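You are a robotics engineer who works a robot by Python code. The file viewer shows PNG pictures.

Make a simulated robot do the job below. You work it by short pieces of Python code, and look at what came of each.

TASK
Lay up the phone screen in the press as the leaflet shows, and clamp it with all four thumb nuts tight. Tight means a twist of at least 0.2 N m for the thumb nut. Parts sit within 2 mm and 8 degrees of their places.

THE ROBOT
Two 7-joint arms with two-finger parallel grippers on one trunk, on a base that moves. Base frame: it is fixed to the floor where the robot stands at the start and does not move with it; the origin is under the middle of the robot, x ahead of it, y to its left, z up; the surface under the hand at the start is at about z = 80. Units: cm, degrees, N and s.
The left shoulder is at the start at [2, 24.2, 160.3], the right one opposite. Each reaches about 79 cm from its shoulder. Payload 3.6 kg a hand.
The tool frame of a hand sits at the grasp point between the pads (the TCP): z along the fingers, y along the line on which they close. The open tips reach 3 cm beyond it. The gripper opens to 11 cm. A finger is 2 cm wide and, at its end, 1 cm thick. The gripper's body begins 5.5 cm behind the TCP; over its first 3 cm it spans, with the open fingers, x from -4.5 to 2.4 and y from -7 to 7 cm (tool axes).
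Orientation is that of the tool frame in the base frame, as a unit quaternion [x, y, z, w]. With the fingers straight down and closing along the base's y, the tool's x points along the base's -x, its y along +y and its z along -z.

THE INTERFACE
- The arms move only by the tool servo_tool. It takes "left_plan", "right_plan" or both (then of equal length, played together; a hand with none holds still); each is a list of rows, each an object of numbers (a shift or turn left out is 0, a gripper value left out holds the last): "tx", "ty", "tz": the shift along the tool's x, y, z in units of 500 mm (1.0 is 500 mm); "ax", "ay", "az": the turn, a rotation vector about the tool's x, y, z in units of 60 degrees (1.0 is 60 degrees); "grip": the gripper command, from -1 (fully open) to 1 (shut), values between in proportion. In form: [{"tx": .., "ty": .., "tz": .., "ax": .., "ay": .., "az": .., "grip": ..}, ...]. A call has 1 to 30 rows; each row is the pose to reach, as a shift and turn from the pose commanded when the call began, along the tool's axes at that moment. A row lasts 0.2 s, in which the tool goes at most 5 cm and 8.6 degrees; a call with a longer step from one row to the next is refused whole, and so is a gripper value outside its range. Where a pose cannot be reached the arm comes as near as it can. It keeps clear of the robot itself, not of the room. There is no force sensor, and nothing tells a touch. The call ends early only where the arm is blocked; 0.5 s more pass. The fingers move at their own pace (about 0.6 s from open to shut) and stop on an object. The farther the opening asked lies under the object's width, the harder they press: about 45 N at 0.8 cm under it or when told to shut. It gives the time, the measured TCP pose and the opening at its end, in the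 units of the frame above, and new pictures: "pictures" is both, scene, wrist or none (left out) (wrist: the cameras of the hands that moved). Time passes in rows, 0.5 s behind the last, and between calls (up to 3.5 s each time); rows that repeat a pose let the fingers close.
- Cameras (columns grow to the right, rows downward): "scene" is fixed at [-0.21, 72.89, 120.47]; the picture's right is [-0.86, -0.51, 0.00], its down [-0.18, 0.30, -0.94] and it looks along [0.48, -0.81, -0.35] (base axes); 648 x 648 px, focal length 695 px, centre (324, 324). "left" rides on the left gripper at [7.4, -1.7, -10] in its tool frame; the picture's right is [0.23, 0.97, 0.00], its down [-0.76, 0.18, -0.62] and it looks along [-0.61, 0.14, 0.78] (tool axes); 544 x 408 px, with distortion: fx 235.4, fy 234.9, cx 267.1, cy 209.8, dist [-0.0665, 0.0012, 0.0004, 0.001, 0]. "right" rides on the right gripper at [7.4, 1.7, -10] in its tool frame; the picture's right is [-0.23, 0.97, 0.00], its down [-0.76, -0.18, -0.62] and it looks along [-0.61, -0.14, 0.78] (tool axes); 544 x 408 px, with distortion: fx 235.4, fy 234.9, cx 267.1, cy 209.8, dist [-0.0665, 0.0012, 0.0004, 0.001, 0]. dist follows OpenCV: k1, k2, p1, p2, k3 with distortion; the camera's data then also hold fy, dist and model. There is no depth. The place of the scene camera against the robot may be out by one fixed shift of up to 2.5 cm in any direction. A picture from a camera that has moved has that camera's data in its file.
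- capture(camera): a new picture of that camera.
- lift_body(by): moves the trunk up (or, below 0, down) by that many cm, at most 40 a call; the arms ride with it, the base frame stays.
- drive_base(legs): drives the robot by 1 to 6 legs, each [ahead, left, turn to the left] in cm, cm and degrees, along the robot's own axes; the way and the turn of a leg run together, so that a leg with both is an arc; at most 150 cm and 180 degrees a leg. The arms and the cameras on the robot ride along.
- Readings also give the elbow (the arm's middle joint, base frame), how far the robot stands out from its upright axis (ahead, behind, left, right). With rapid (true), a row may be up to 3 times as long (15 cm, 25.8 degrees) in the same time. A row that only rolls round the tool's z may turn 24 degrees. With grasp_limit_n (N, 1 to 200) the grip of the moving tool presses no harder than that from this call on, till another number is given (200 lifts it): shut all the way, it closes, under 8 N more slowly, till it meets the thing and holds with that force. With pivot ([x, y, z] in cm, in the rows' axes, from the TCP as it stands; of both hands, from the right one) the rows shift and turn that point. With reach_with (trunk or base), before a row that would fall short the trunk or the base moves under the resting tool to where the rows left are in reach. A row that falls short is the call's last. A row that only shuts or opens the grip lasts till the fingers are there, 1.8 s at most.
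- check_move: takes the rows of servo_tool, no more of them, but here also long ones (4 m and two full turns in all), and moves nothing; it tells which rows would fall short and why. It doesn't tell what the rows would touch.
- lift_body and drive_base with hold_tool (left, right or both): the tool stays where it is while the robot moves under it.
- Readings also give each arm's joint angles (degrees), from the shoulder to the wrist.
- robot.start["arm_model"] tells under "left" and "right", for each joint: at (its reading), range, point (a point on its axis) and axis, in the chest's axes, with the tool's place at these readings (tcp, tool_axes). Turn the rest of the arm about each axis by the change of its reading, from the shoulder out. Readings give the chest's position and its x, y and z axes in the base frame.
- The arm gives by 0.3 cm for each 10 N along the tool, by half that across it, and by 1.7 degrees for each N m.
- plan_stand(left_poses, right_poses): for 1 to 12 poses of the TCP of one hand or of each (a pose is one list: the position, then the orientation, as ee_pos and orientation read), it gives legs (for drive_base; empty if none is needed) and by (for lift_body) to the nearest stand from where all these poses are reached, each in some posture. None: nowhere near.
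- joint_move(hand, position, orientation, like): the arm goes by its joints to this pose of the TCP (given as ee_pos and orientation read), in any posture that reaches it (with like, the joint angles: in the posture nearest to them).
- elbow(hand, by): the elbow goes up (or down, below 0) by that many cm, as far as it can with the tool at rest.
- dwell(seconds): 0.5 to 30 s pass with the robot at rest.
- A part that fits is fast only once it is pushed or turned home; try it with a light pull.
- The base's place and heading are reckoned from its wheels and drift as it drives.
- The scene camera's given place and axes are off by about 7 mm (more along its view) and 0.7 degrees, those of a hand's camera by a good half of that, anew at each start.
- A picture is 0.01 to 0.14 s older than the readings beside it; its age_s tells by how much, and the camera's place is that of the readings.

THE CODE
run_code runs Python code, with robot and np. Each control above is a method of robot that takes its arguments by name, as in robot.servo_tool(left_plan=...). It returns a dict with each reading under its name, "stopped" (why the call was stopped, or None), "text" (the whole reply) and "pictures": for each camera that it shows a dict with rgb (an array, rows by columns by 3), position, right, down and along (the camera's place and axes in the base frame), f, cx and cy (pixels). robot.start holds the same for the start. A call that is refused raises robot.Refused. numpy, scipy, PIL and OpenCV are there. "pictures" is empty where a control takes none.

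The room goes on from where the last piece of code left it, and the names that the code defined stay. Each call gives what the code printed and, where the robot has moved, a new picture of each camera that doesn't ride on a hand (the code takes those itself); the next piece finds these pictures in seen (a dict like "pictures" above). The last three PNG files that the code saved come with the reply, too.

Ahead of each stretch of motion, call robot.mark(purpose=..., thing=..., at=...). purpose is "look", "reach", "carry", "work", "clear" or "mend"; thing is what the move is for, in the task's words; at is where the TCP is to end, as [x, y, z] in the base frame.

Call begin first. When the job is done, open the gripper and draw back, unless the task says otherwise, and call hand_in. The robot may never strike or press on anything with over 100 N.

Request:
begin()

```text
The code runs in /workdir/runs/start0.
time: 0.0
left_ee_pos: [38.17, 15.67, 110.0]
left_orientation: [0.0, 1.0, 0.0, 0.0]
left_width: 10.99
left_joint angles: [9.0, -4.1, -10.8, 84.2, 35.8, -115.0, 49.3]
left_elbow: [9.4, 21.26, 129.87]
right_ee_pos: [38.85, -20.59, 104.56]
right_orientation: [0.0, 1.0, 0.001, -0.001]
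right_width: 11.03
right_joint angles: [40.0, 30.0, -80.8, 71.6, 72.3, -72.8, 68.0]
right_elbow: [20.38, -37.46, 138.92]
trunk travel left (down, up): [-71.6, 4.7]
robot x, y, heading: [-0.12, 0.64, -0.1]
stands out: [44.5, 27.0, 29.9, 44.4]
chest position: [0.15, -0.05, 160.27]
chest axes: [[1.0, 0.0, -0.001], [0.0, 1.0, 0.0001], [0.001, -0.0001, 1.0]]
at 0 s; pictures: scene
```

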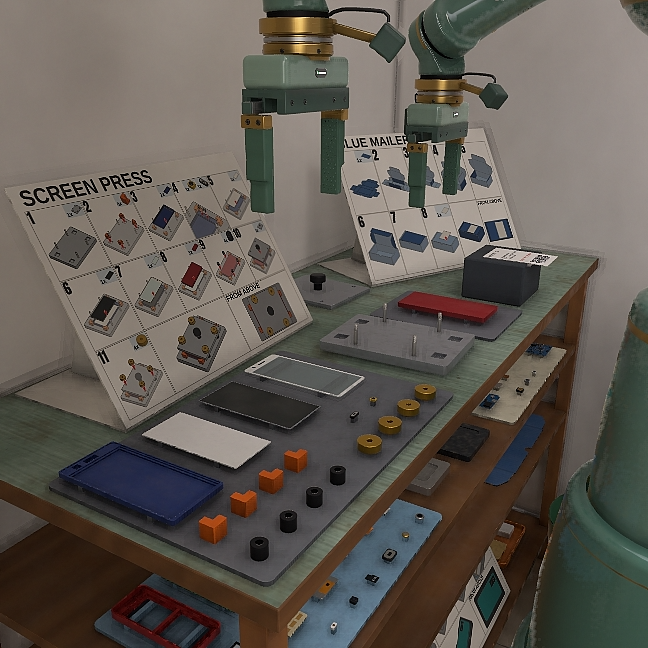

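```python
from PIL import Image
import cv2, json
print(robot.start.keys())
print(json.dumps(robot.start['arm_model'])[:3000])
P={}
for c in ['scene','left','right']:
    r=robot.capture(camera=c)
    P[c]=r['pictures'][c]
    print(c,{k:v for k,v in P[c].items() if k!='rgb'})
Image.fromarray(P['left']['rgb']).resize((1088,816),Image.LANCZOS).save('l.png')
Image.fromarray(P['right']['rgb']).resize((1088,816),Image.LANCZOS).save('r.png')
Image.fromarray(P['scene']['rgb']).crop((0,140,330,440)).resize((1320,1200),Image.LANCZOS).save('s.png')
```

```text
dict_keys(['stopped', 'text', 'time', 'left_ee_pos', 'left_orientation', 'left_width', 'left_joint angles', 'left_elbow', 'right_ee_pos', 'right_orientation', 'right_width', 'right_joint angles', 'right_elbow', 'trunk travel left (down, up)', 'robot x, y, heading', 'stands out', 'chest position', 'chest axes', 'pictures', 'arm_model'])
{"left": {"at": [8.98, -4.12, -10.84, 84.25, 35.8, -114.97, 49.33], "range": [[-66.0, 170.0], [-23.0, 147.0], [-147.0, 147.0], [2.0, 144.0], [-164.0, 164.0], [-164.0, 164.0], [-172.0, 172.0]], "point": [[1.95, 17.38, 0.02], [1.95, 24.18, 0.02], [3.41, 23.51, -9.2], [9.64, 21.39, -30.23], [18.83, 19.45, -32.51], [37.99, 15.65, -31.19], [38.0, 15.65, -36.69]], "axis": [[0.0, -1.0, 0.0001], [0.9877, 0.0, 0.1564], [-0.156, 0.0719, 0.9851], [-0.1968, -0.9796, 0.0403], [-0.9787, 0.1939, -0.0674], [-0.6572, -0.5643, 0.4996], [-0.0011, 0.0001, 1.0]], "slides": [false, false, false, false, false, false, false], "tcp": [38.01, 15.65, -50.19], "tool_axes": [[-1.0, -0.0001, -0.001], [-0.0001, 1.0, -0.0001], [0.0011, -0.0001, -1.0]]}, "right": {"at": [39.98, 30.02, -80.81, 71.58, 72.3, -72.85, 68.01], "range": [[-66.0, 170.0], [-23.0, 147.0], [-147.0, 147.0], [2.0, 144.0], [-164.0, 164.0], [-164.0, 164.0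], [-172.0, 172.0]], "point": [[1.95, -17.36, 0.03], [1.95, -24.16, 0.03], [7.16, -28.84, -6.18], [20.59, -37.28, -21.47], [27.19, -33.44, -27.39], [38.81, -20.65, -36.62], [38.81, -20.65, -42.12]], "axis": [[0.0, -1.0, 0.0001], [-0.7661, 0.0, -0.6428], [0.5565, -0.5004, -0.6632], [0.7049, -0.1382, 0.6958], [0.5932, 0.6528, -0.4712], [0.8032, -0.3243, -0.4997], [0.0005, -0.0003, -1.0]], "slides": [false, false, false, false, false, false, false], "tcp": [38.82, -20.66, -55.62], "tool_axes": [[-1.0, 0.0, -0.0005], [0.0, 1.0, -0.0003], [0.0005, -0.0003, -1.0]]}}
scene {'position': array([ -0.21,  72.89, 120.47]), 'right': array([-0.8596, -0.511 ,  0.    ]), 'down': array([-0.179 ,  0.3011, -0.9366]), 'along': array([ 0.4787, -0.8051, -0.3503]), 'f': 694.8, 'cx': 324.0, 'cy': 324.0, 'age_s': 0.118}
left {'position': array([ 30.77,  14.  , 120.07]), 'right': array([-2.280e-01,  9.736e-01, -3.000e-04]), 'down': array([0.762 , 0.1787, 0.6225]), 'along': array([ 0.6061,  0.1416, -0.7826]), 'f': 235.4, 'cx': 267.1, 'cy': 209.8, 'fy': 234.9, 'dist': array([-0.0665,  0.0012,  0.0004,  0.001 ,  0.    ]), 'model': 'radial', 'age_s': 0.027}
right {'position': array([ 31.6 , -18.89, 114.55]), 'right': array([ 0.2263,  0.974 , -0.0011]), 'down': array([ 0.7627, -0.1765,  0.6223]), 'along': array([ 0.6059, -0.1417, -0.7828]), 'f': 235.4, 'cx': 267.1, 'cy': 209.8, 'fy': 234.9, 'dist': array([-0.0665,  0.0012,  0.0004,  0.001 ,  0.    ]), 'model': 'radial', 'age_s': 0.027}
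at 0 s; pictures: l.png, r.png, s.png
```

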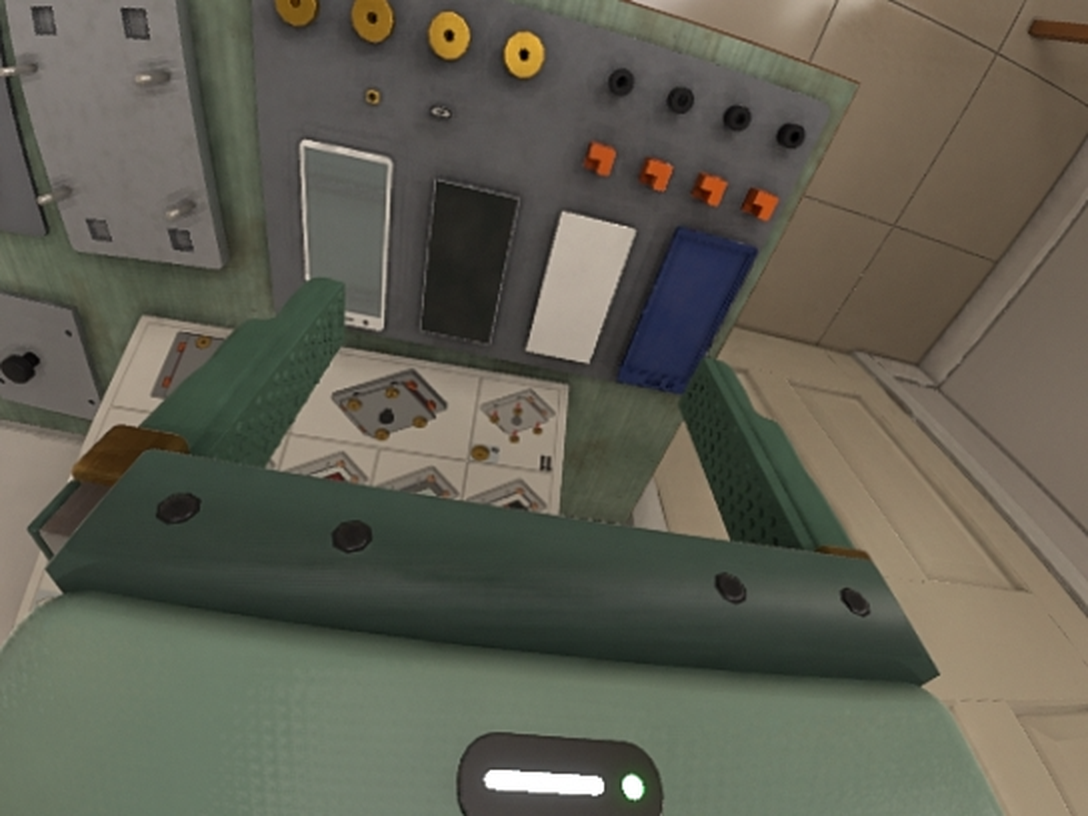

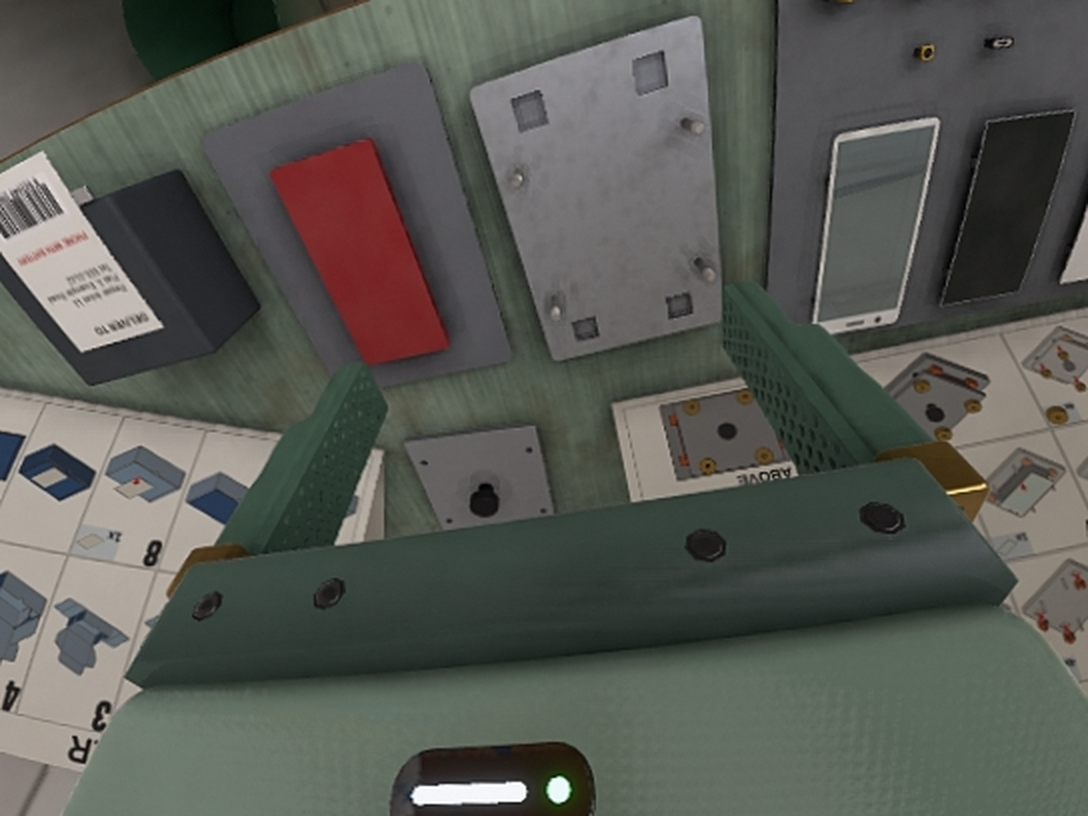

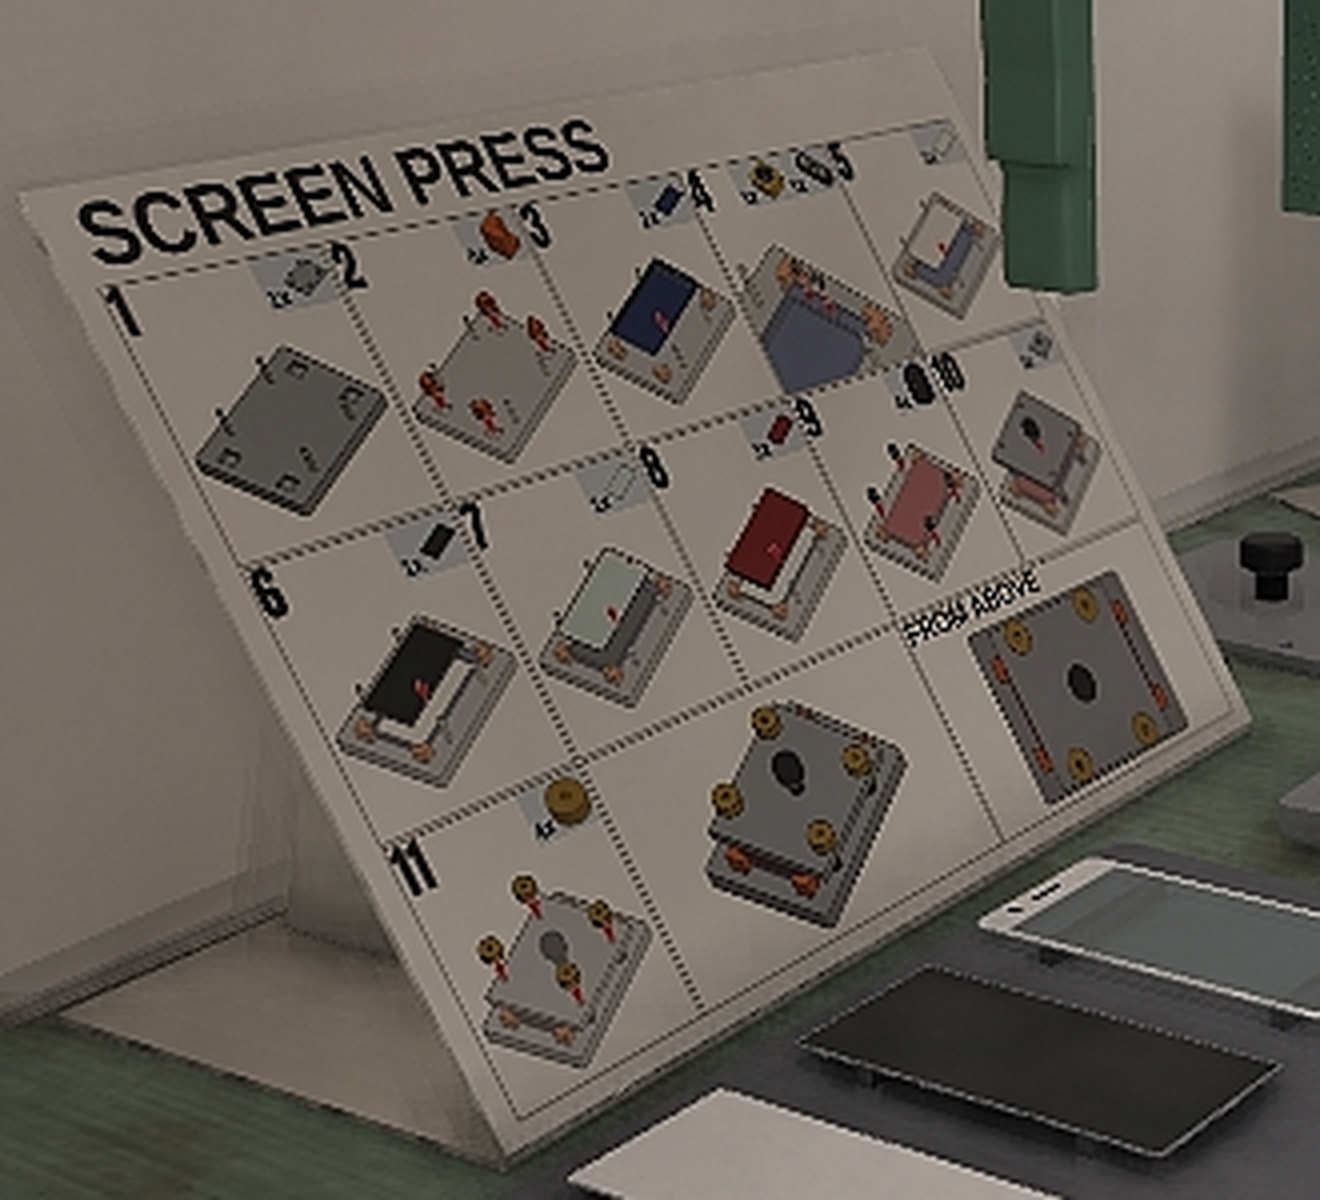

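```python
def avg(cam,n=8):
    acc=None
    for i in range(n):
        p=robot.capture(camera=cam)['pictures'][cam]
        acc=p['rgb'].astype(np.float32) if acc is None else acc+p['rgb']
    p=dict(p); p['rgb']=np.clip(acc/n,0,255).astype(np.uint8); p['f32']=acc/n
    return p
import time
t=time.time()
S0=avg('scene',12); L0=avg('left',8); R0=avg('right',8)
print(time.time()-t)
def crop(p,box,s,name,gam=1.0):
    im=p['rgb'] if isinstance(p,dict) else p
    if gam!=1.0: im=(255*(im/255.)**gam).astype(np.uint8)
    im=Image.fromarray(im).crop(box)
    im=im.resize((int(im.width*s),int(im.height*s)),Image.BICUBIC); im.save(name); return im
crop(S0,(130,160,270,270),9,'a.png',0.7)
crop(S0,(280,240,560,400),5,'b.png',0.7)
crop(S0,(30,340,460,600),3.2,'c.png',0.7)
print(robot.capture(camera='scene')['text'])
```

```text
13.863903760910034
taken
at 0 s; pictures: a.png, b.png, c.png
```

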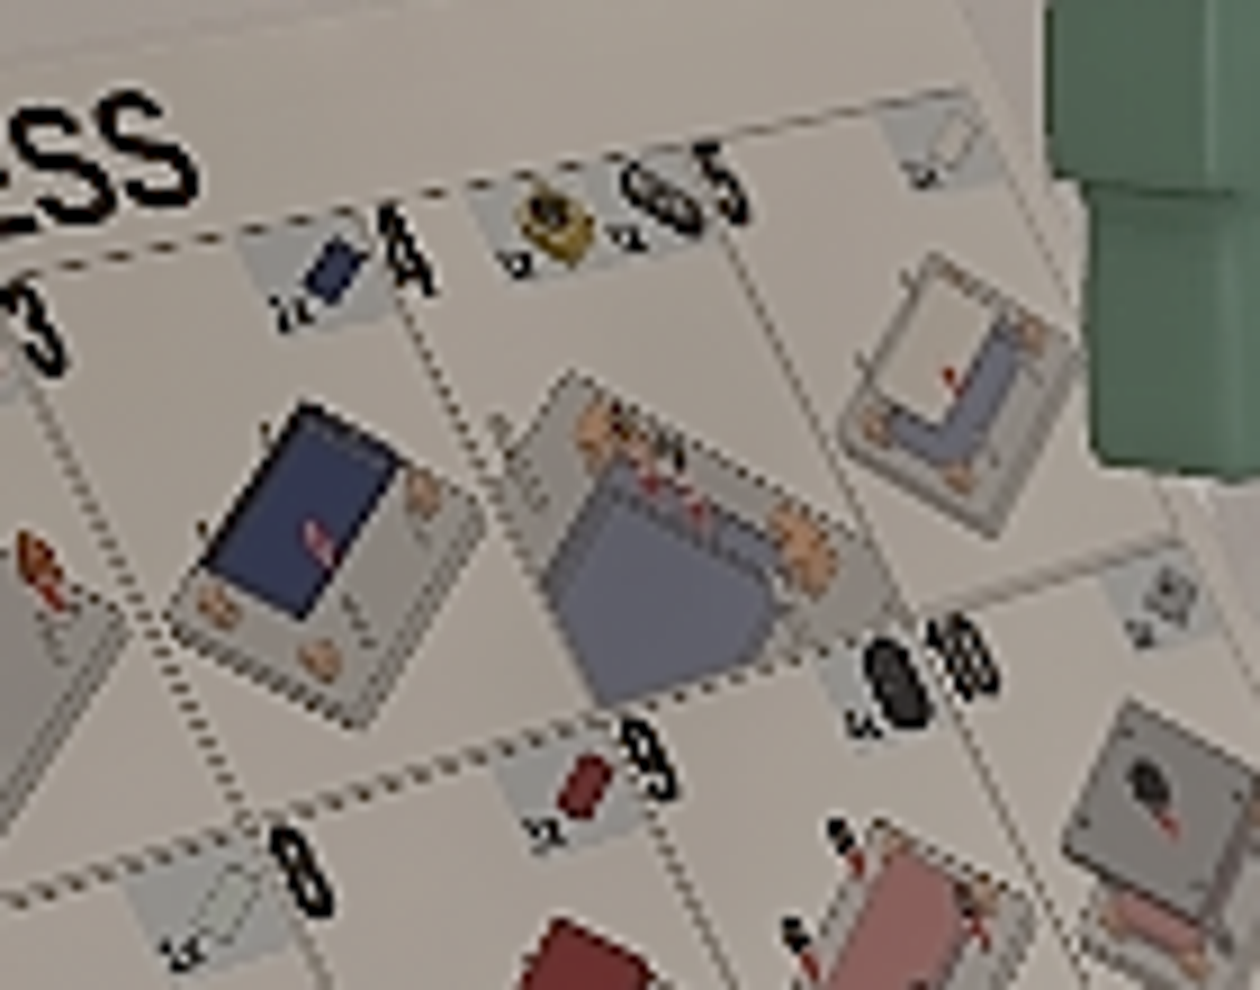

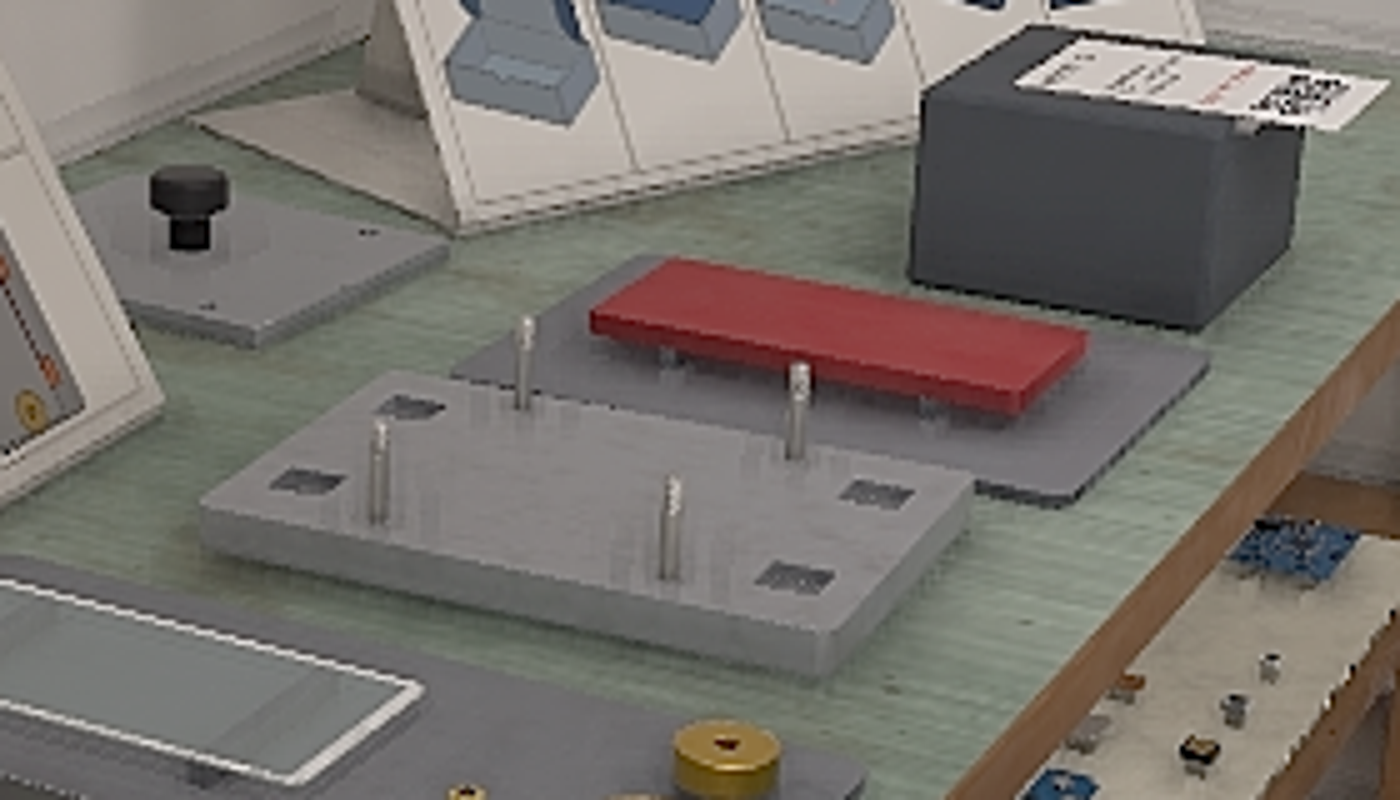

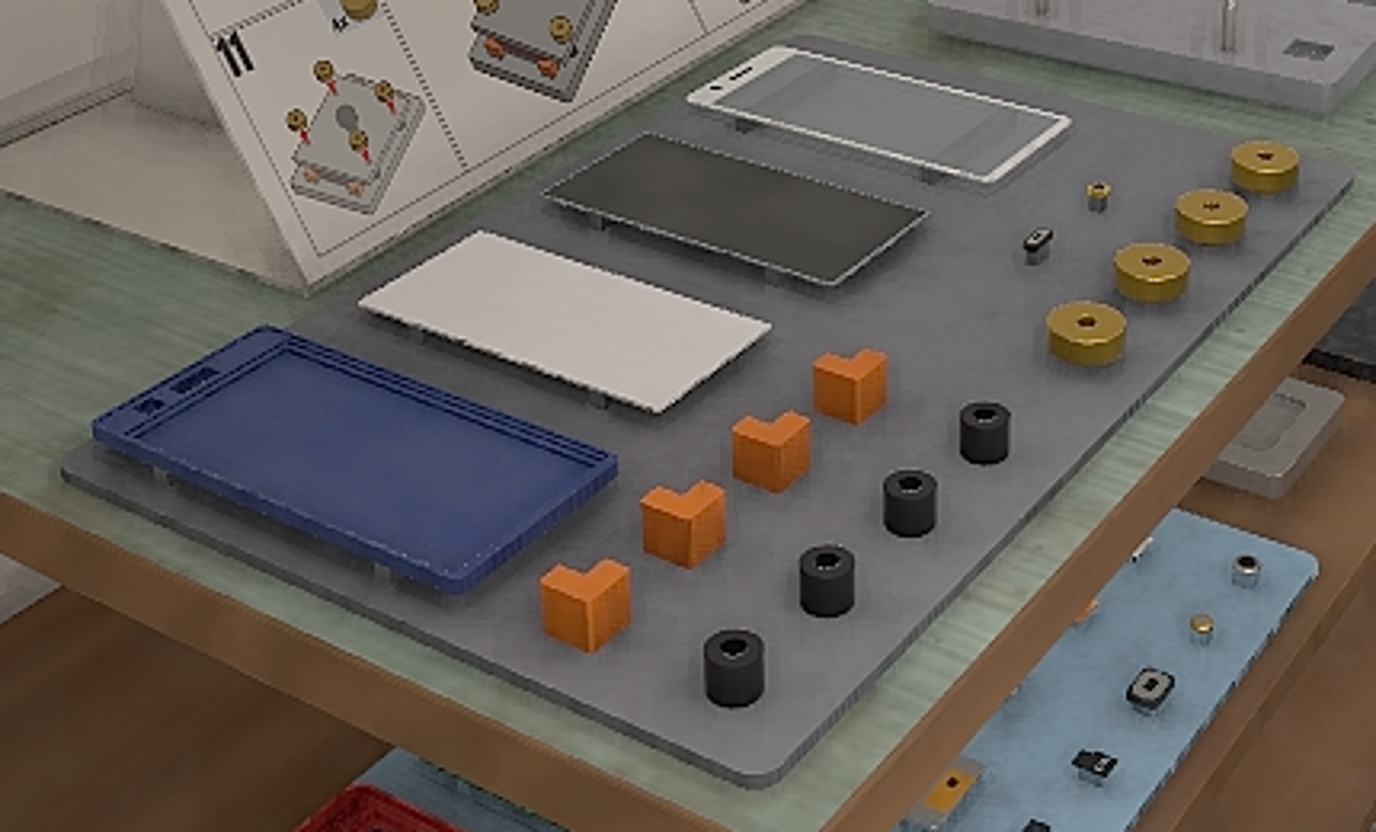

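```python
from scipy.spatial.transform import Rotation as Rot
from scipy.optimize import least_squares
def camR(p): 
    M=np.array([p['right'],p['down'],p['along']],float).T
    U,_,V=np.linalg.svd(M); return U@V
def KD(p):
    K=np.array([[p['f'],0,p['cx']],[0,p.get('fy',p['f']),p['cy']],[0,0,1.]]); D=np.array(p.get('dist',np.zeros(5)),float); return K,D
def proj(p,X):
    X=np.asarray(X,float); sh=X.shape[:-1]; X=X.reshape(-1,3)
    Y=(X-p['position'])@camR(p); K,D=KD(p)
    x=Y[:,0]/Y[:,2]; y=Y[:,1]/Y[:,2]; r2=x*x+y*y
    k=1+D[0]*r2+D[1]*r2*r2+D[4]*r2**3
    xd=x*k+2*D[2]*x*y+D[3]*(r2+2*x*x); yd=y*k+D[2]*(r2+2*y*y)+2*D[3]*x*y
    uv=np.stack([K[0,0]*xd+K[0,2],K[1,1]*yd+K[1,2]],-1)
    uv[(Y[:,2]<=0)|(r2>4.5)]=-1e4
    return uv.reshape(sh+(2,))
def ray(p,uv):
    K,D=KD(p); uv=np.asarray(uv,float).reshape(-1,2)
    xd=(uv[:,0]-K[0,2])/K[0,0]; yd=(uv[:,1]-K[1,2])/K[1,1]; x=xd.copy(); y=yd.copy()
    for i in range(40):
        r2=x*x+y*y; k=1+D[0]*r2+D[1]*r2*r2+D[4]*r2**3
        x=(xd-2*D[2]*x*y-D[3]*(r2+2*x*x))/k; y=(yd-D[2]*(r2+2*y*y)-2*D[3]*x*y)/k
    d=np.stack([x,y,np.ones_like(x)],-1)@camR(p).T
    return d/np.linalg.norm(d,axis=1,keepdims=True)
def onz(p,uv,z):
    d=ray(p,uv); t=(z-p['position'][2])/d[:,2]; return (p['position']+d*t[:,None]).squeeze()
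def tri(obs):
    A=np.zeros((3,3)); b=np.zeros(3)
    for p,uv in obs:
        d=ray(p,uv)[0]; M=np.eye(3)-np.outer(d,d); A+=M; b+=M@p['position']
    X=np.linalg.solve(A,b); return X,[np.round(proj(p,X)-np.array(uv),1) for p,uv in obs]
from PIL import ImageDraw
def ortho(p,xr,yr,z,s,name=None,grid=1,gam=0.8,marks=()):
    # picture up = +x, picture left = +y
    xs=np.arange(xr[1],xr[0],-1/s); ys=np.arange(yr[1],yr[0],-1/s)
    X,Y=np.meshgrid(xs,ys,indexing='ij'); W=np.stack([X,Y,np.full_like(X,z)],-1)
    uv=proj(p,W).astype(np.float32)
    im=cv2.remap(p['rgb'],uv[...,0],uv[...,1],cv2.INTER_CUBIC)
    im=(255*(im/255.)**gam).astype(np.uint8)
    I=Image.fromarray(im); d=ImageDraw.Draw(I,'RGBA')
    if grid:
        for x in np.arange(np.ceil(xr[0]/grid)*grid,xr[1],grid):
            v=(xr[1]-x)*s; d.line([(0,v),(I.width,v)],fill=(0,255,255,50)); d.text((2,v-10),'%g'%round(x,2),fill=(255,255,0,255))
        for y in np.arange(np.ceil(yr[0]/grid)*grid,yr[1],grid):
            u=(yr[1]-y)*s; d.line([(u,0),(u,I.height)],fill=(0,255,255,50)); d.text((u+2,2),'%g'%round(y,2),fill=(255,255,0,255))
    for m in marks:
        m=np.atleast_2d(m); pts=[((yr[1]-q[1])*s,(xr[1]-q[0])*s) for q in m]
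        if len(pts)==1:
            u,v=pts[0]; d.line([(u-5,v),(u+5,v)],fill=(255,0,255,255)); d.line([(u,v-5),(u,v+5)],fill=(255,0,255,255))
        else: d.line(pts+[pts[0]],fill=(255,0,255,200))
    if name: I.save(name)
    return I
ortho(L0,(22,66),(-18,46),81,20,'a.png',grid=2)
ortho(R0,(22,72),(-40,20),81,20,'b.png',grid=2)
ortho(S0,(22,72),(-30,46),81,18,'c.png',grid=2)
```

```text
at 0 s; pictures: a.png, b.png, c.png
```

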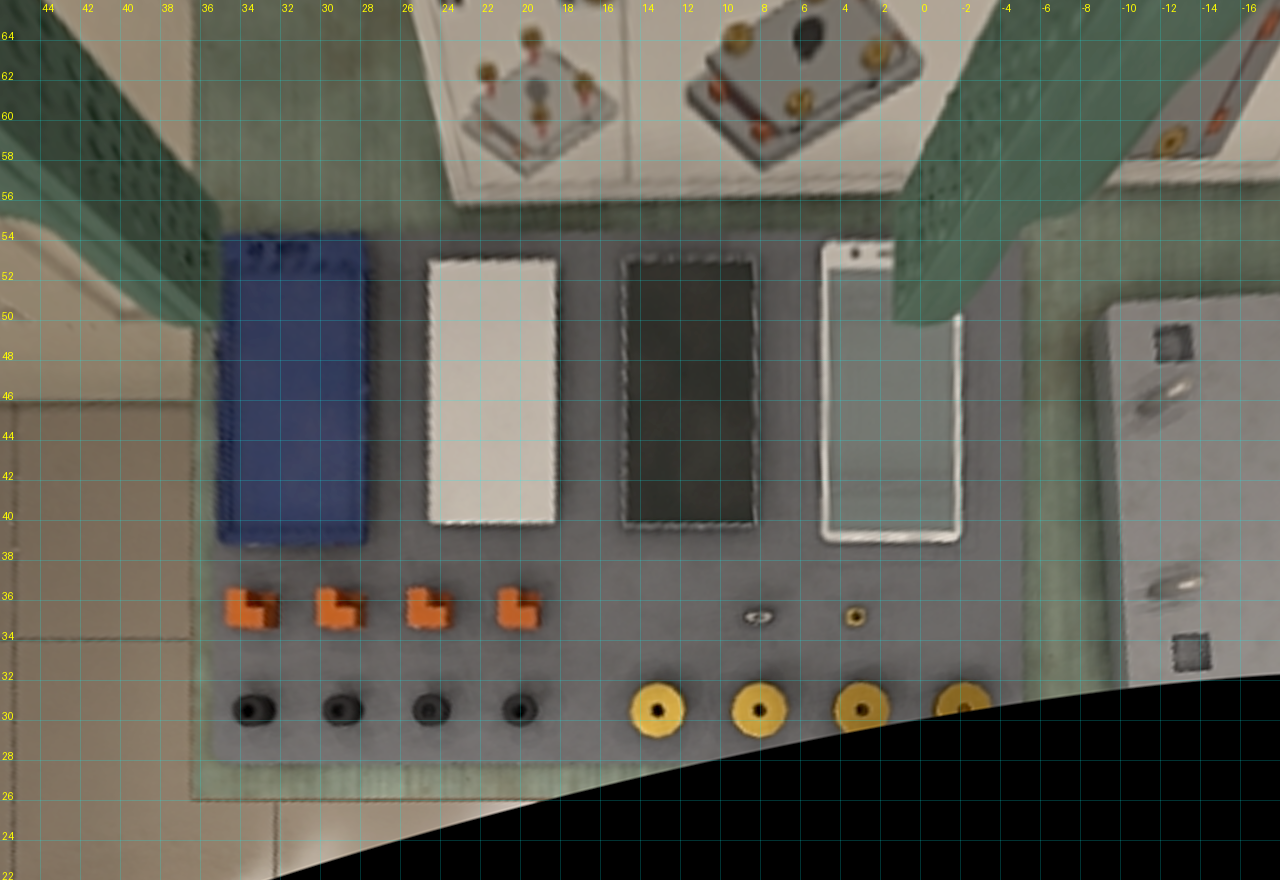

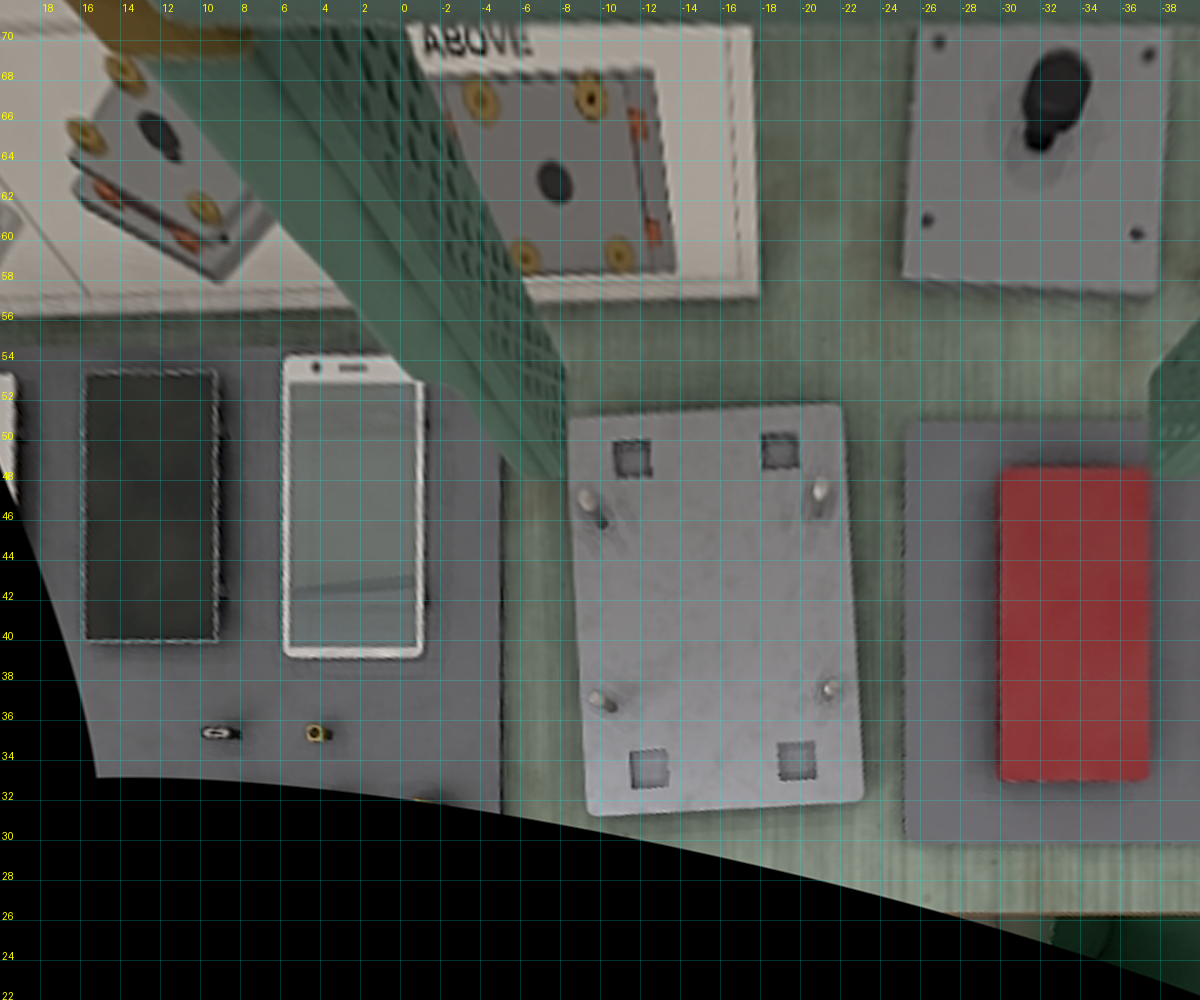

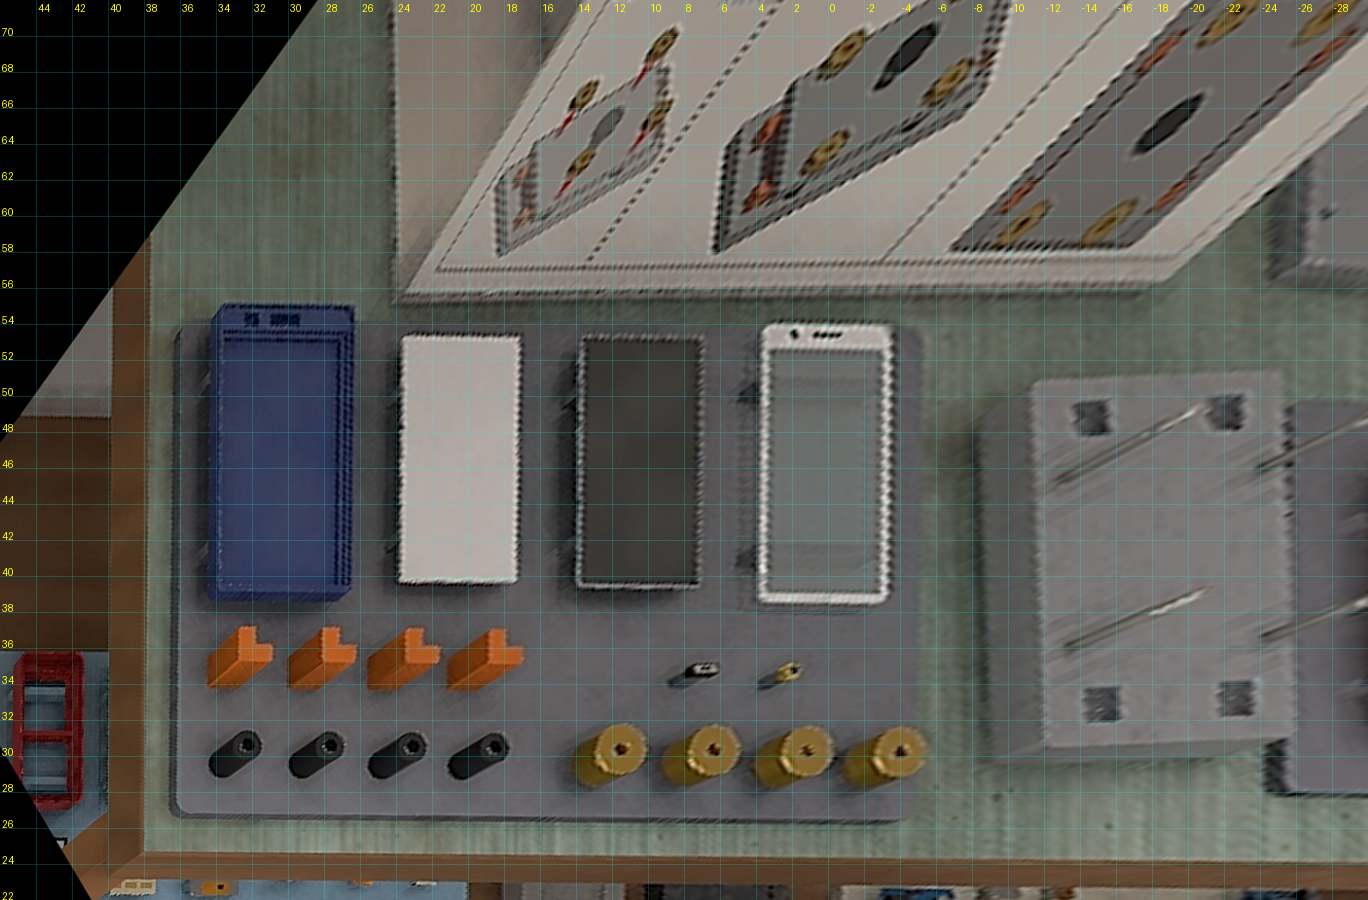

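```python
Q0=Rot.from_quat([0,1,0,0])
def RY(psi,tilt=0): 
    return Rot.from_euler('z',psi,degrees=True)*Rot.from_euler('y',-tilt,degrees=True)*Q0
def pose(x,y,z,psi,tilt=0): return [x,y,z]+list(map(float,RY(psi,tilt).as_quat()))
Lp=[pose(35.5,33.5,85,0),pose(35.5,20,85,90),pose(46.5,31,85,0),pose(49.3,-11.6,85,-87),pose(49.5,-19,85,-87),pose(33.6,-12.4,85,3),pose(34,-19.8,85,93),pose(30.4,-2,85,0),pose(46.3,-20.8,95,0),pose(30.4,33.5,85,0),pose(49.5,-19,95,3)]
Rp=[pose(64.5,-31,87,0),pose(41,-33,85,0),pose(41.5,-15.5,92,3)]
for a in [dict(left_poses=Lp),dict(right_poses=Rp),dict(left_poses=Lp,right_poses=Rp)]:
    try:
        r=robot.plan_stand(**a); print(r['text'])
    except Exception as e: print('E',e)
crop(L0,(280,20,410,125),10,'a.png',0.7)
crop(R0,(225,0,375,190),7,'b.png',0.7)
crop(S0,(185,435,355,570),8,'c.png',0.7)
```

```text
legs: [[0.0, -7.5, 0.0], [0.0, 0.0, -15.0]]
by: -40.0
legs: []
by: -70.0
legs: None
by: None
at 0 s; pictures: scene, a.png, b.png, c.png
```

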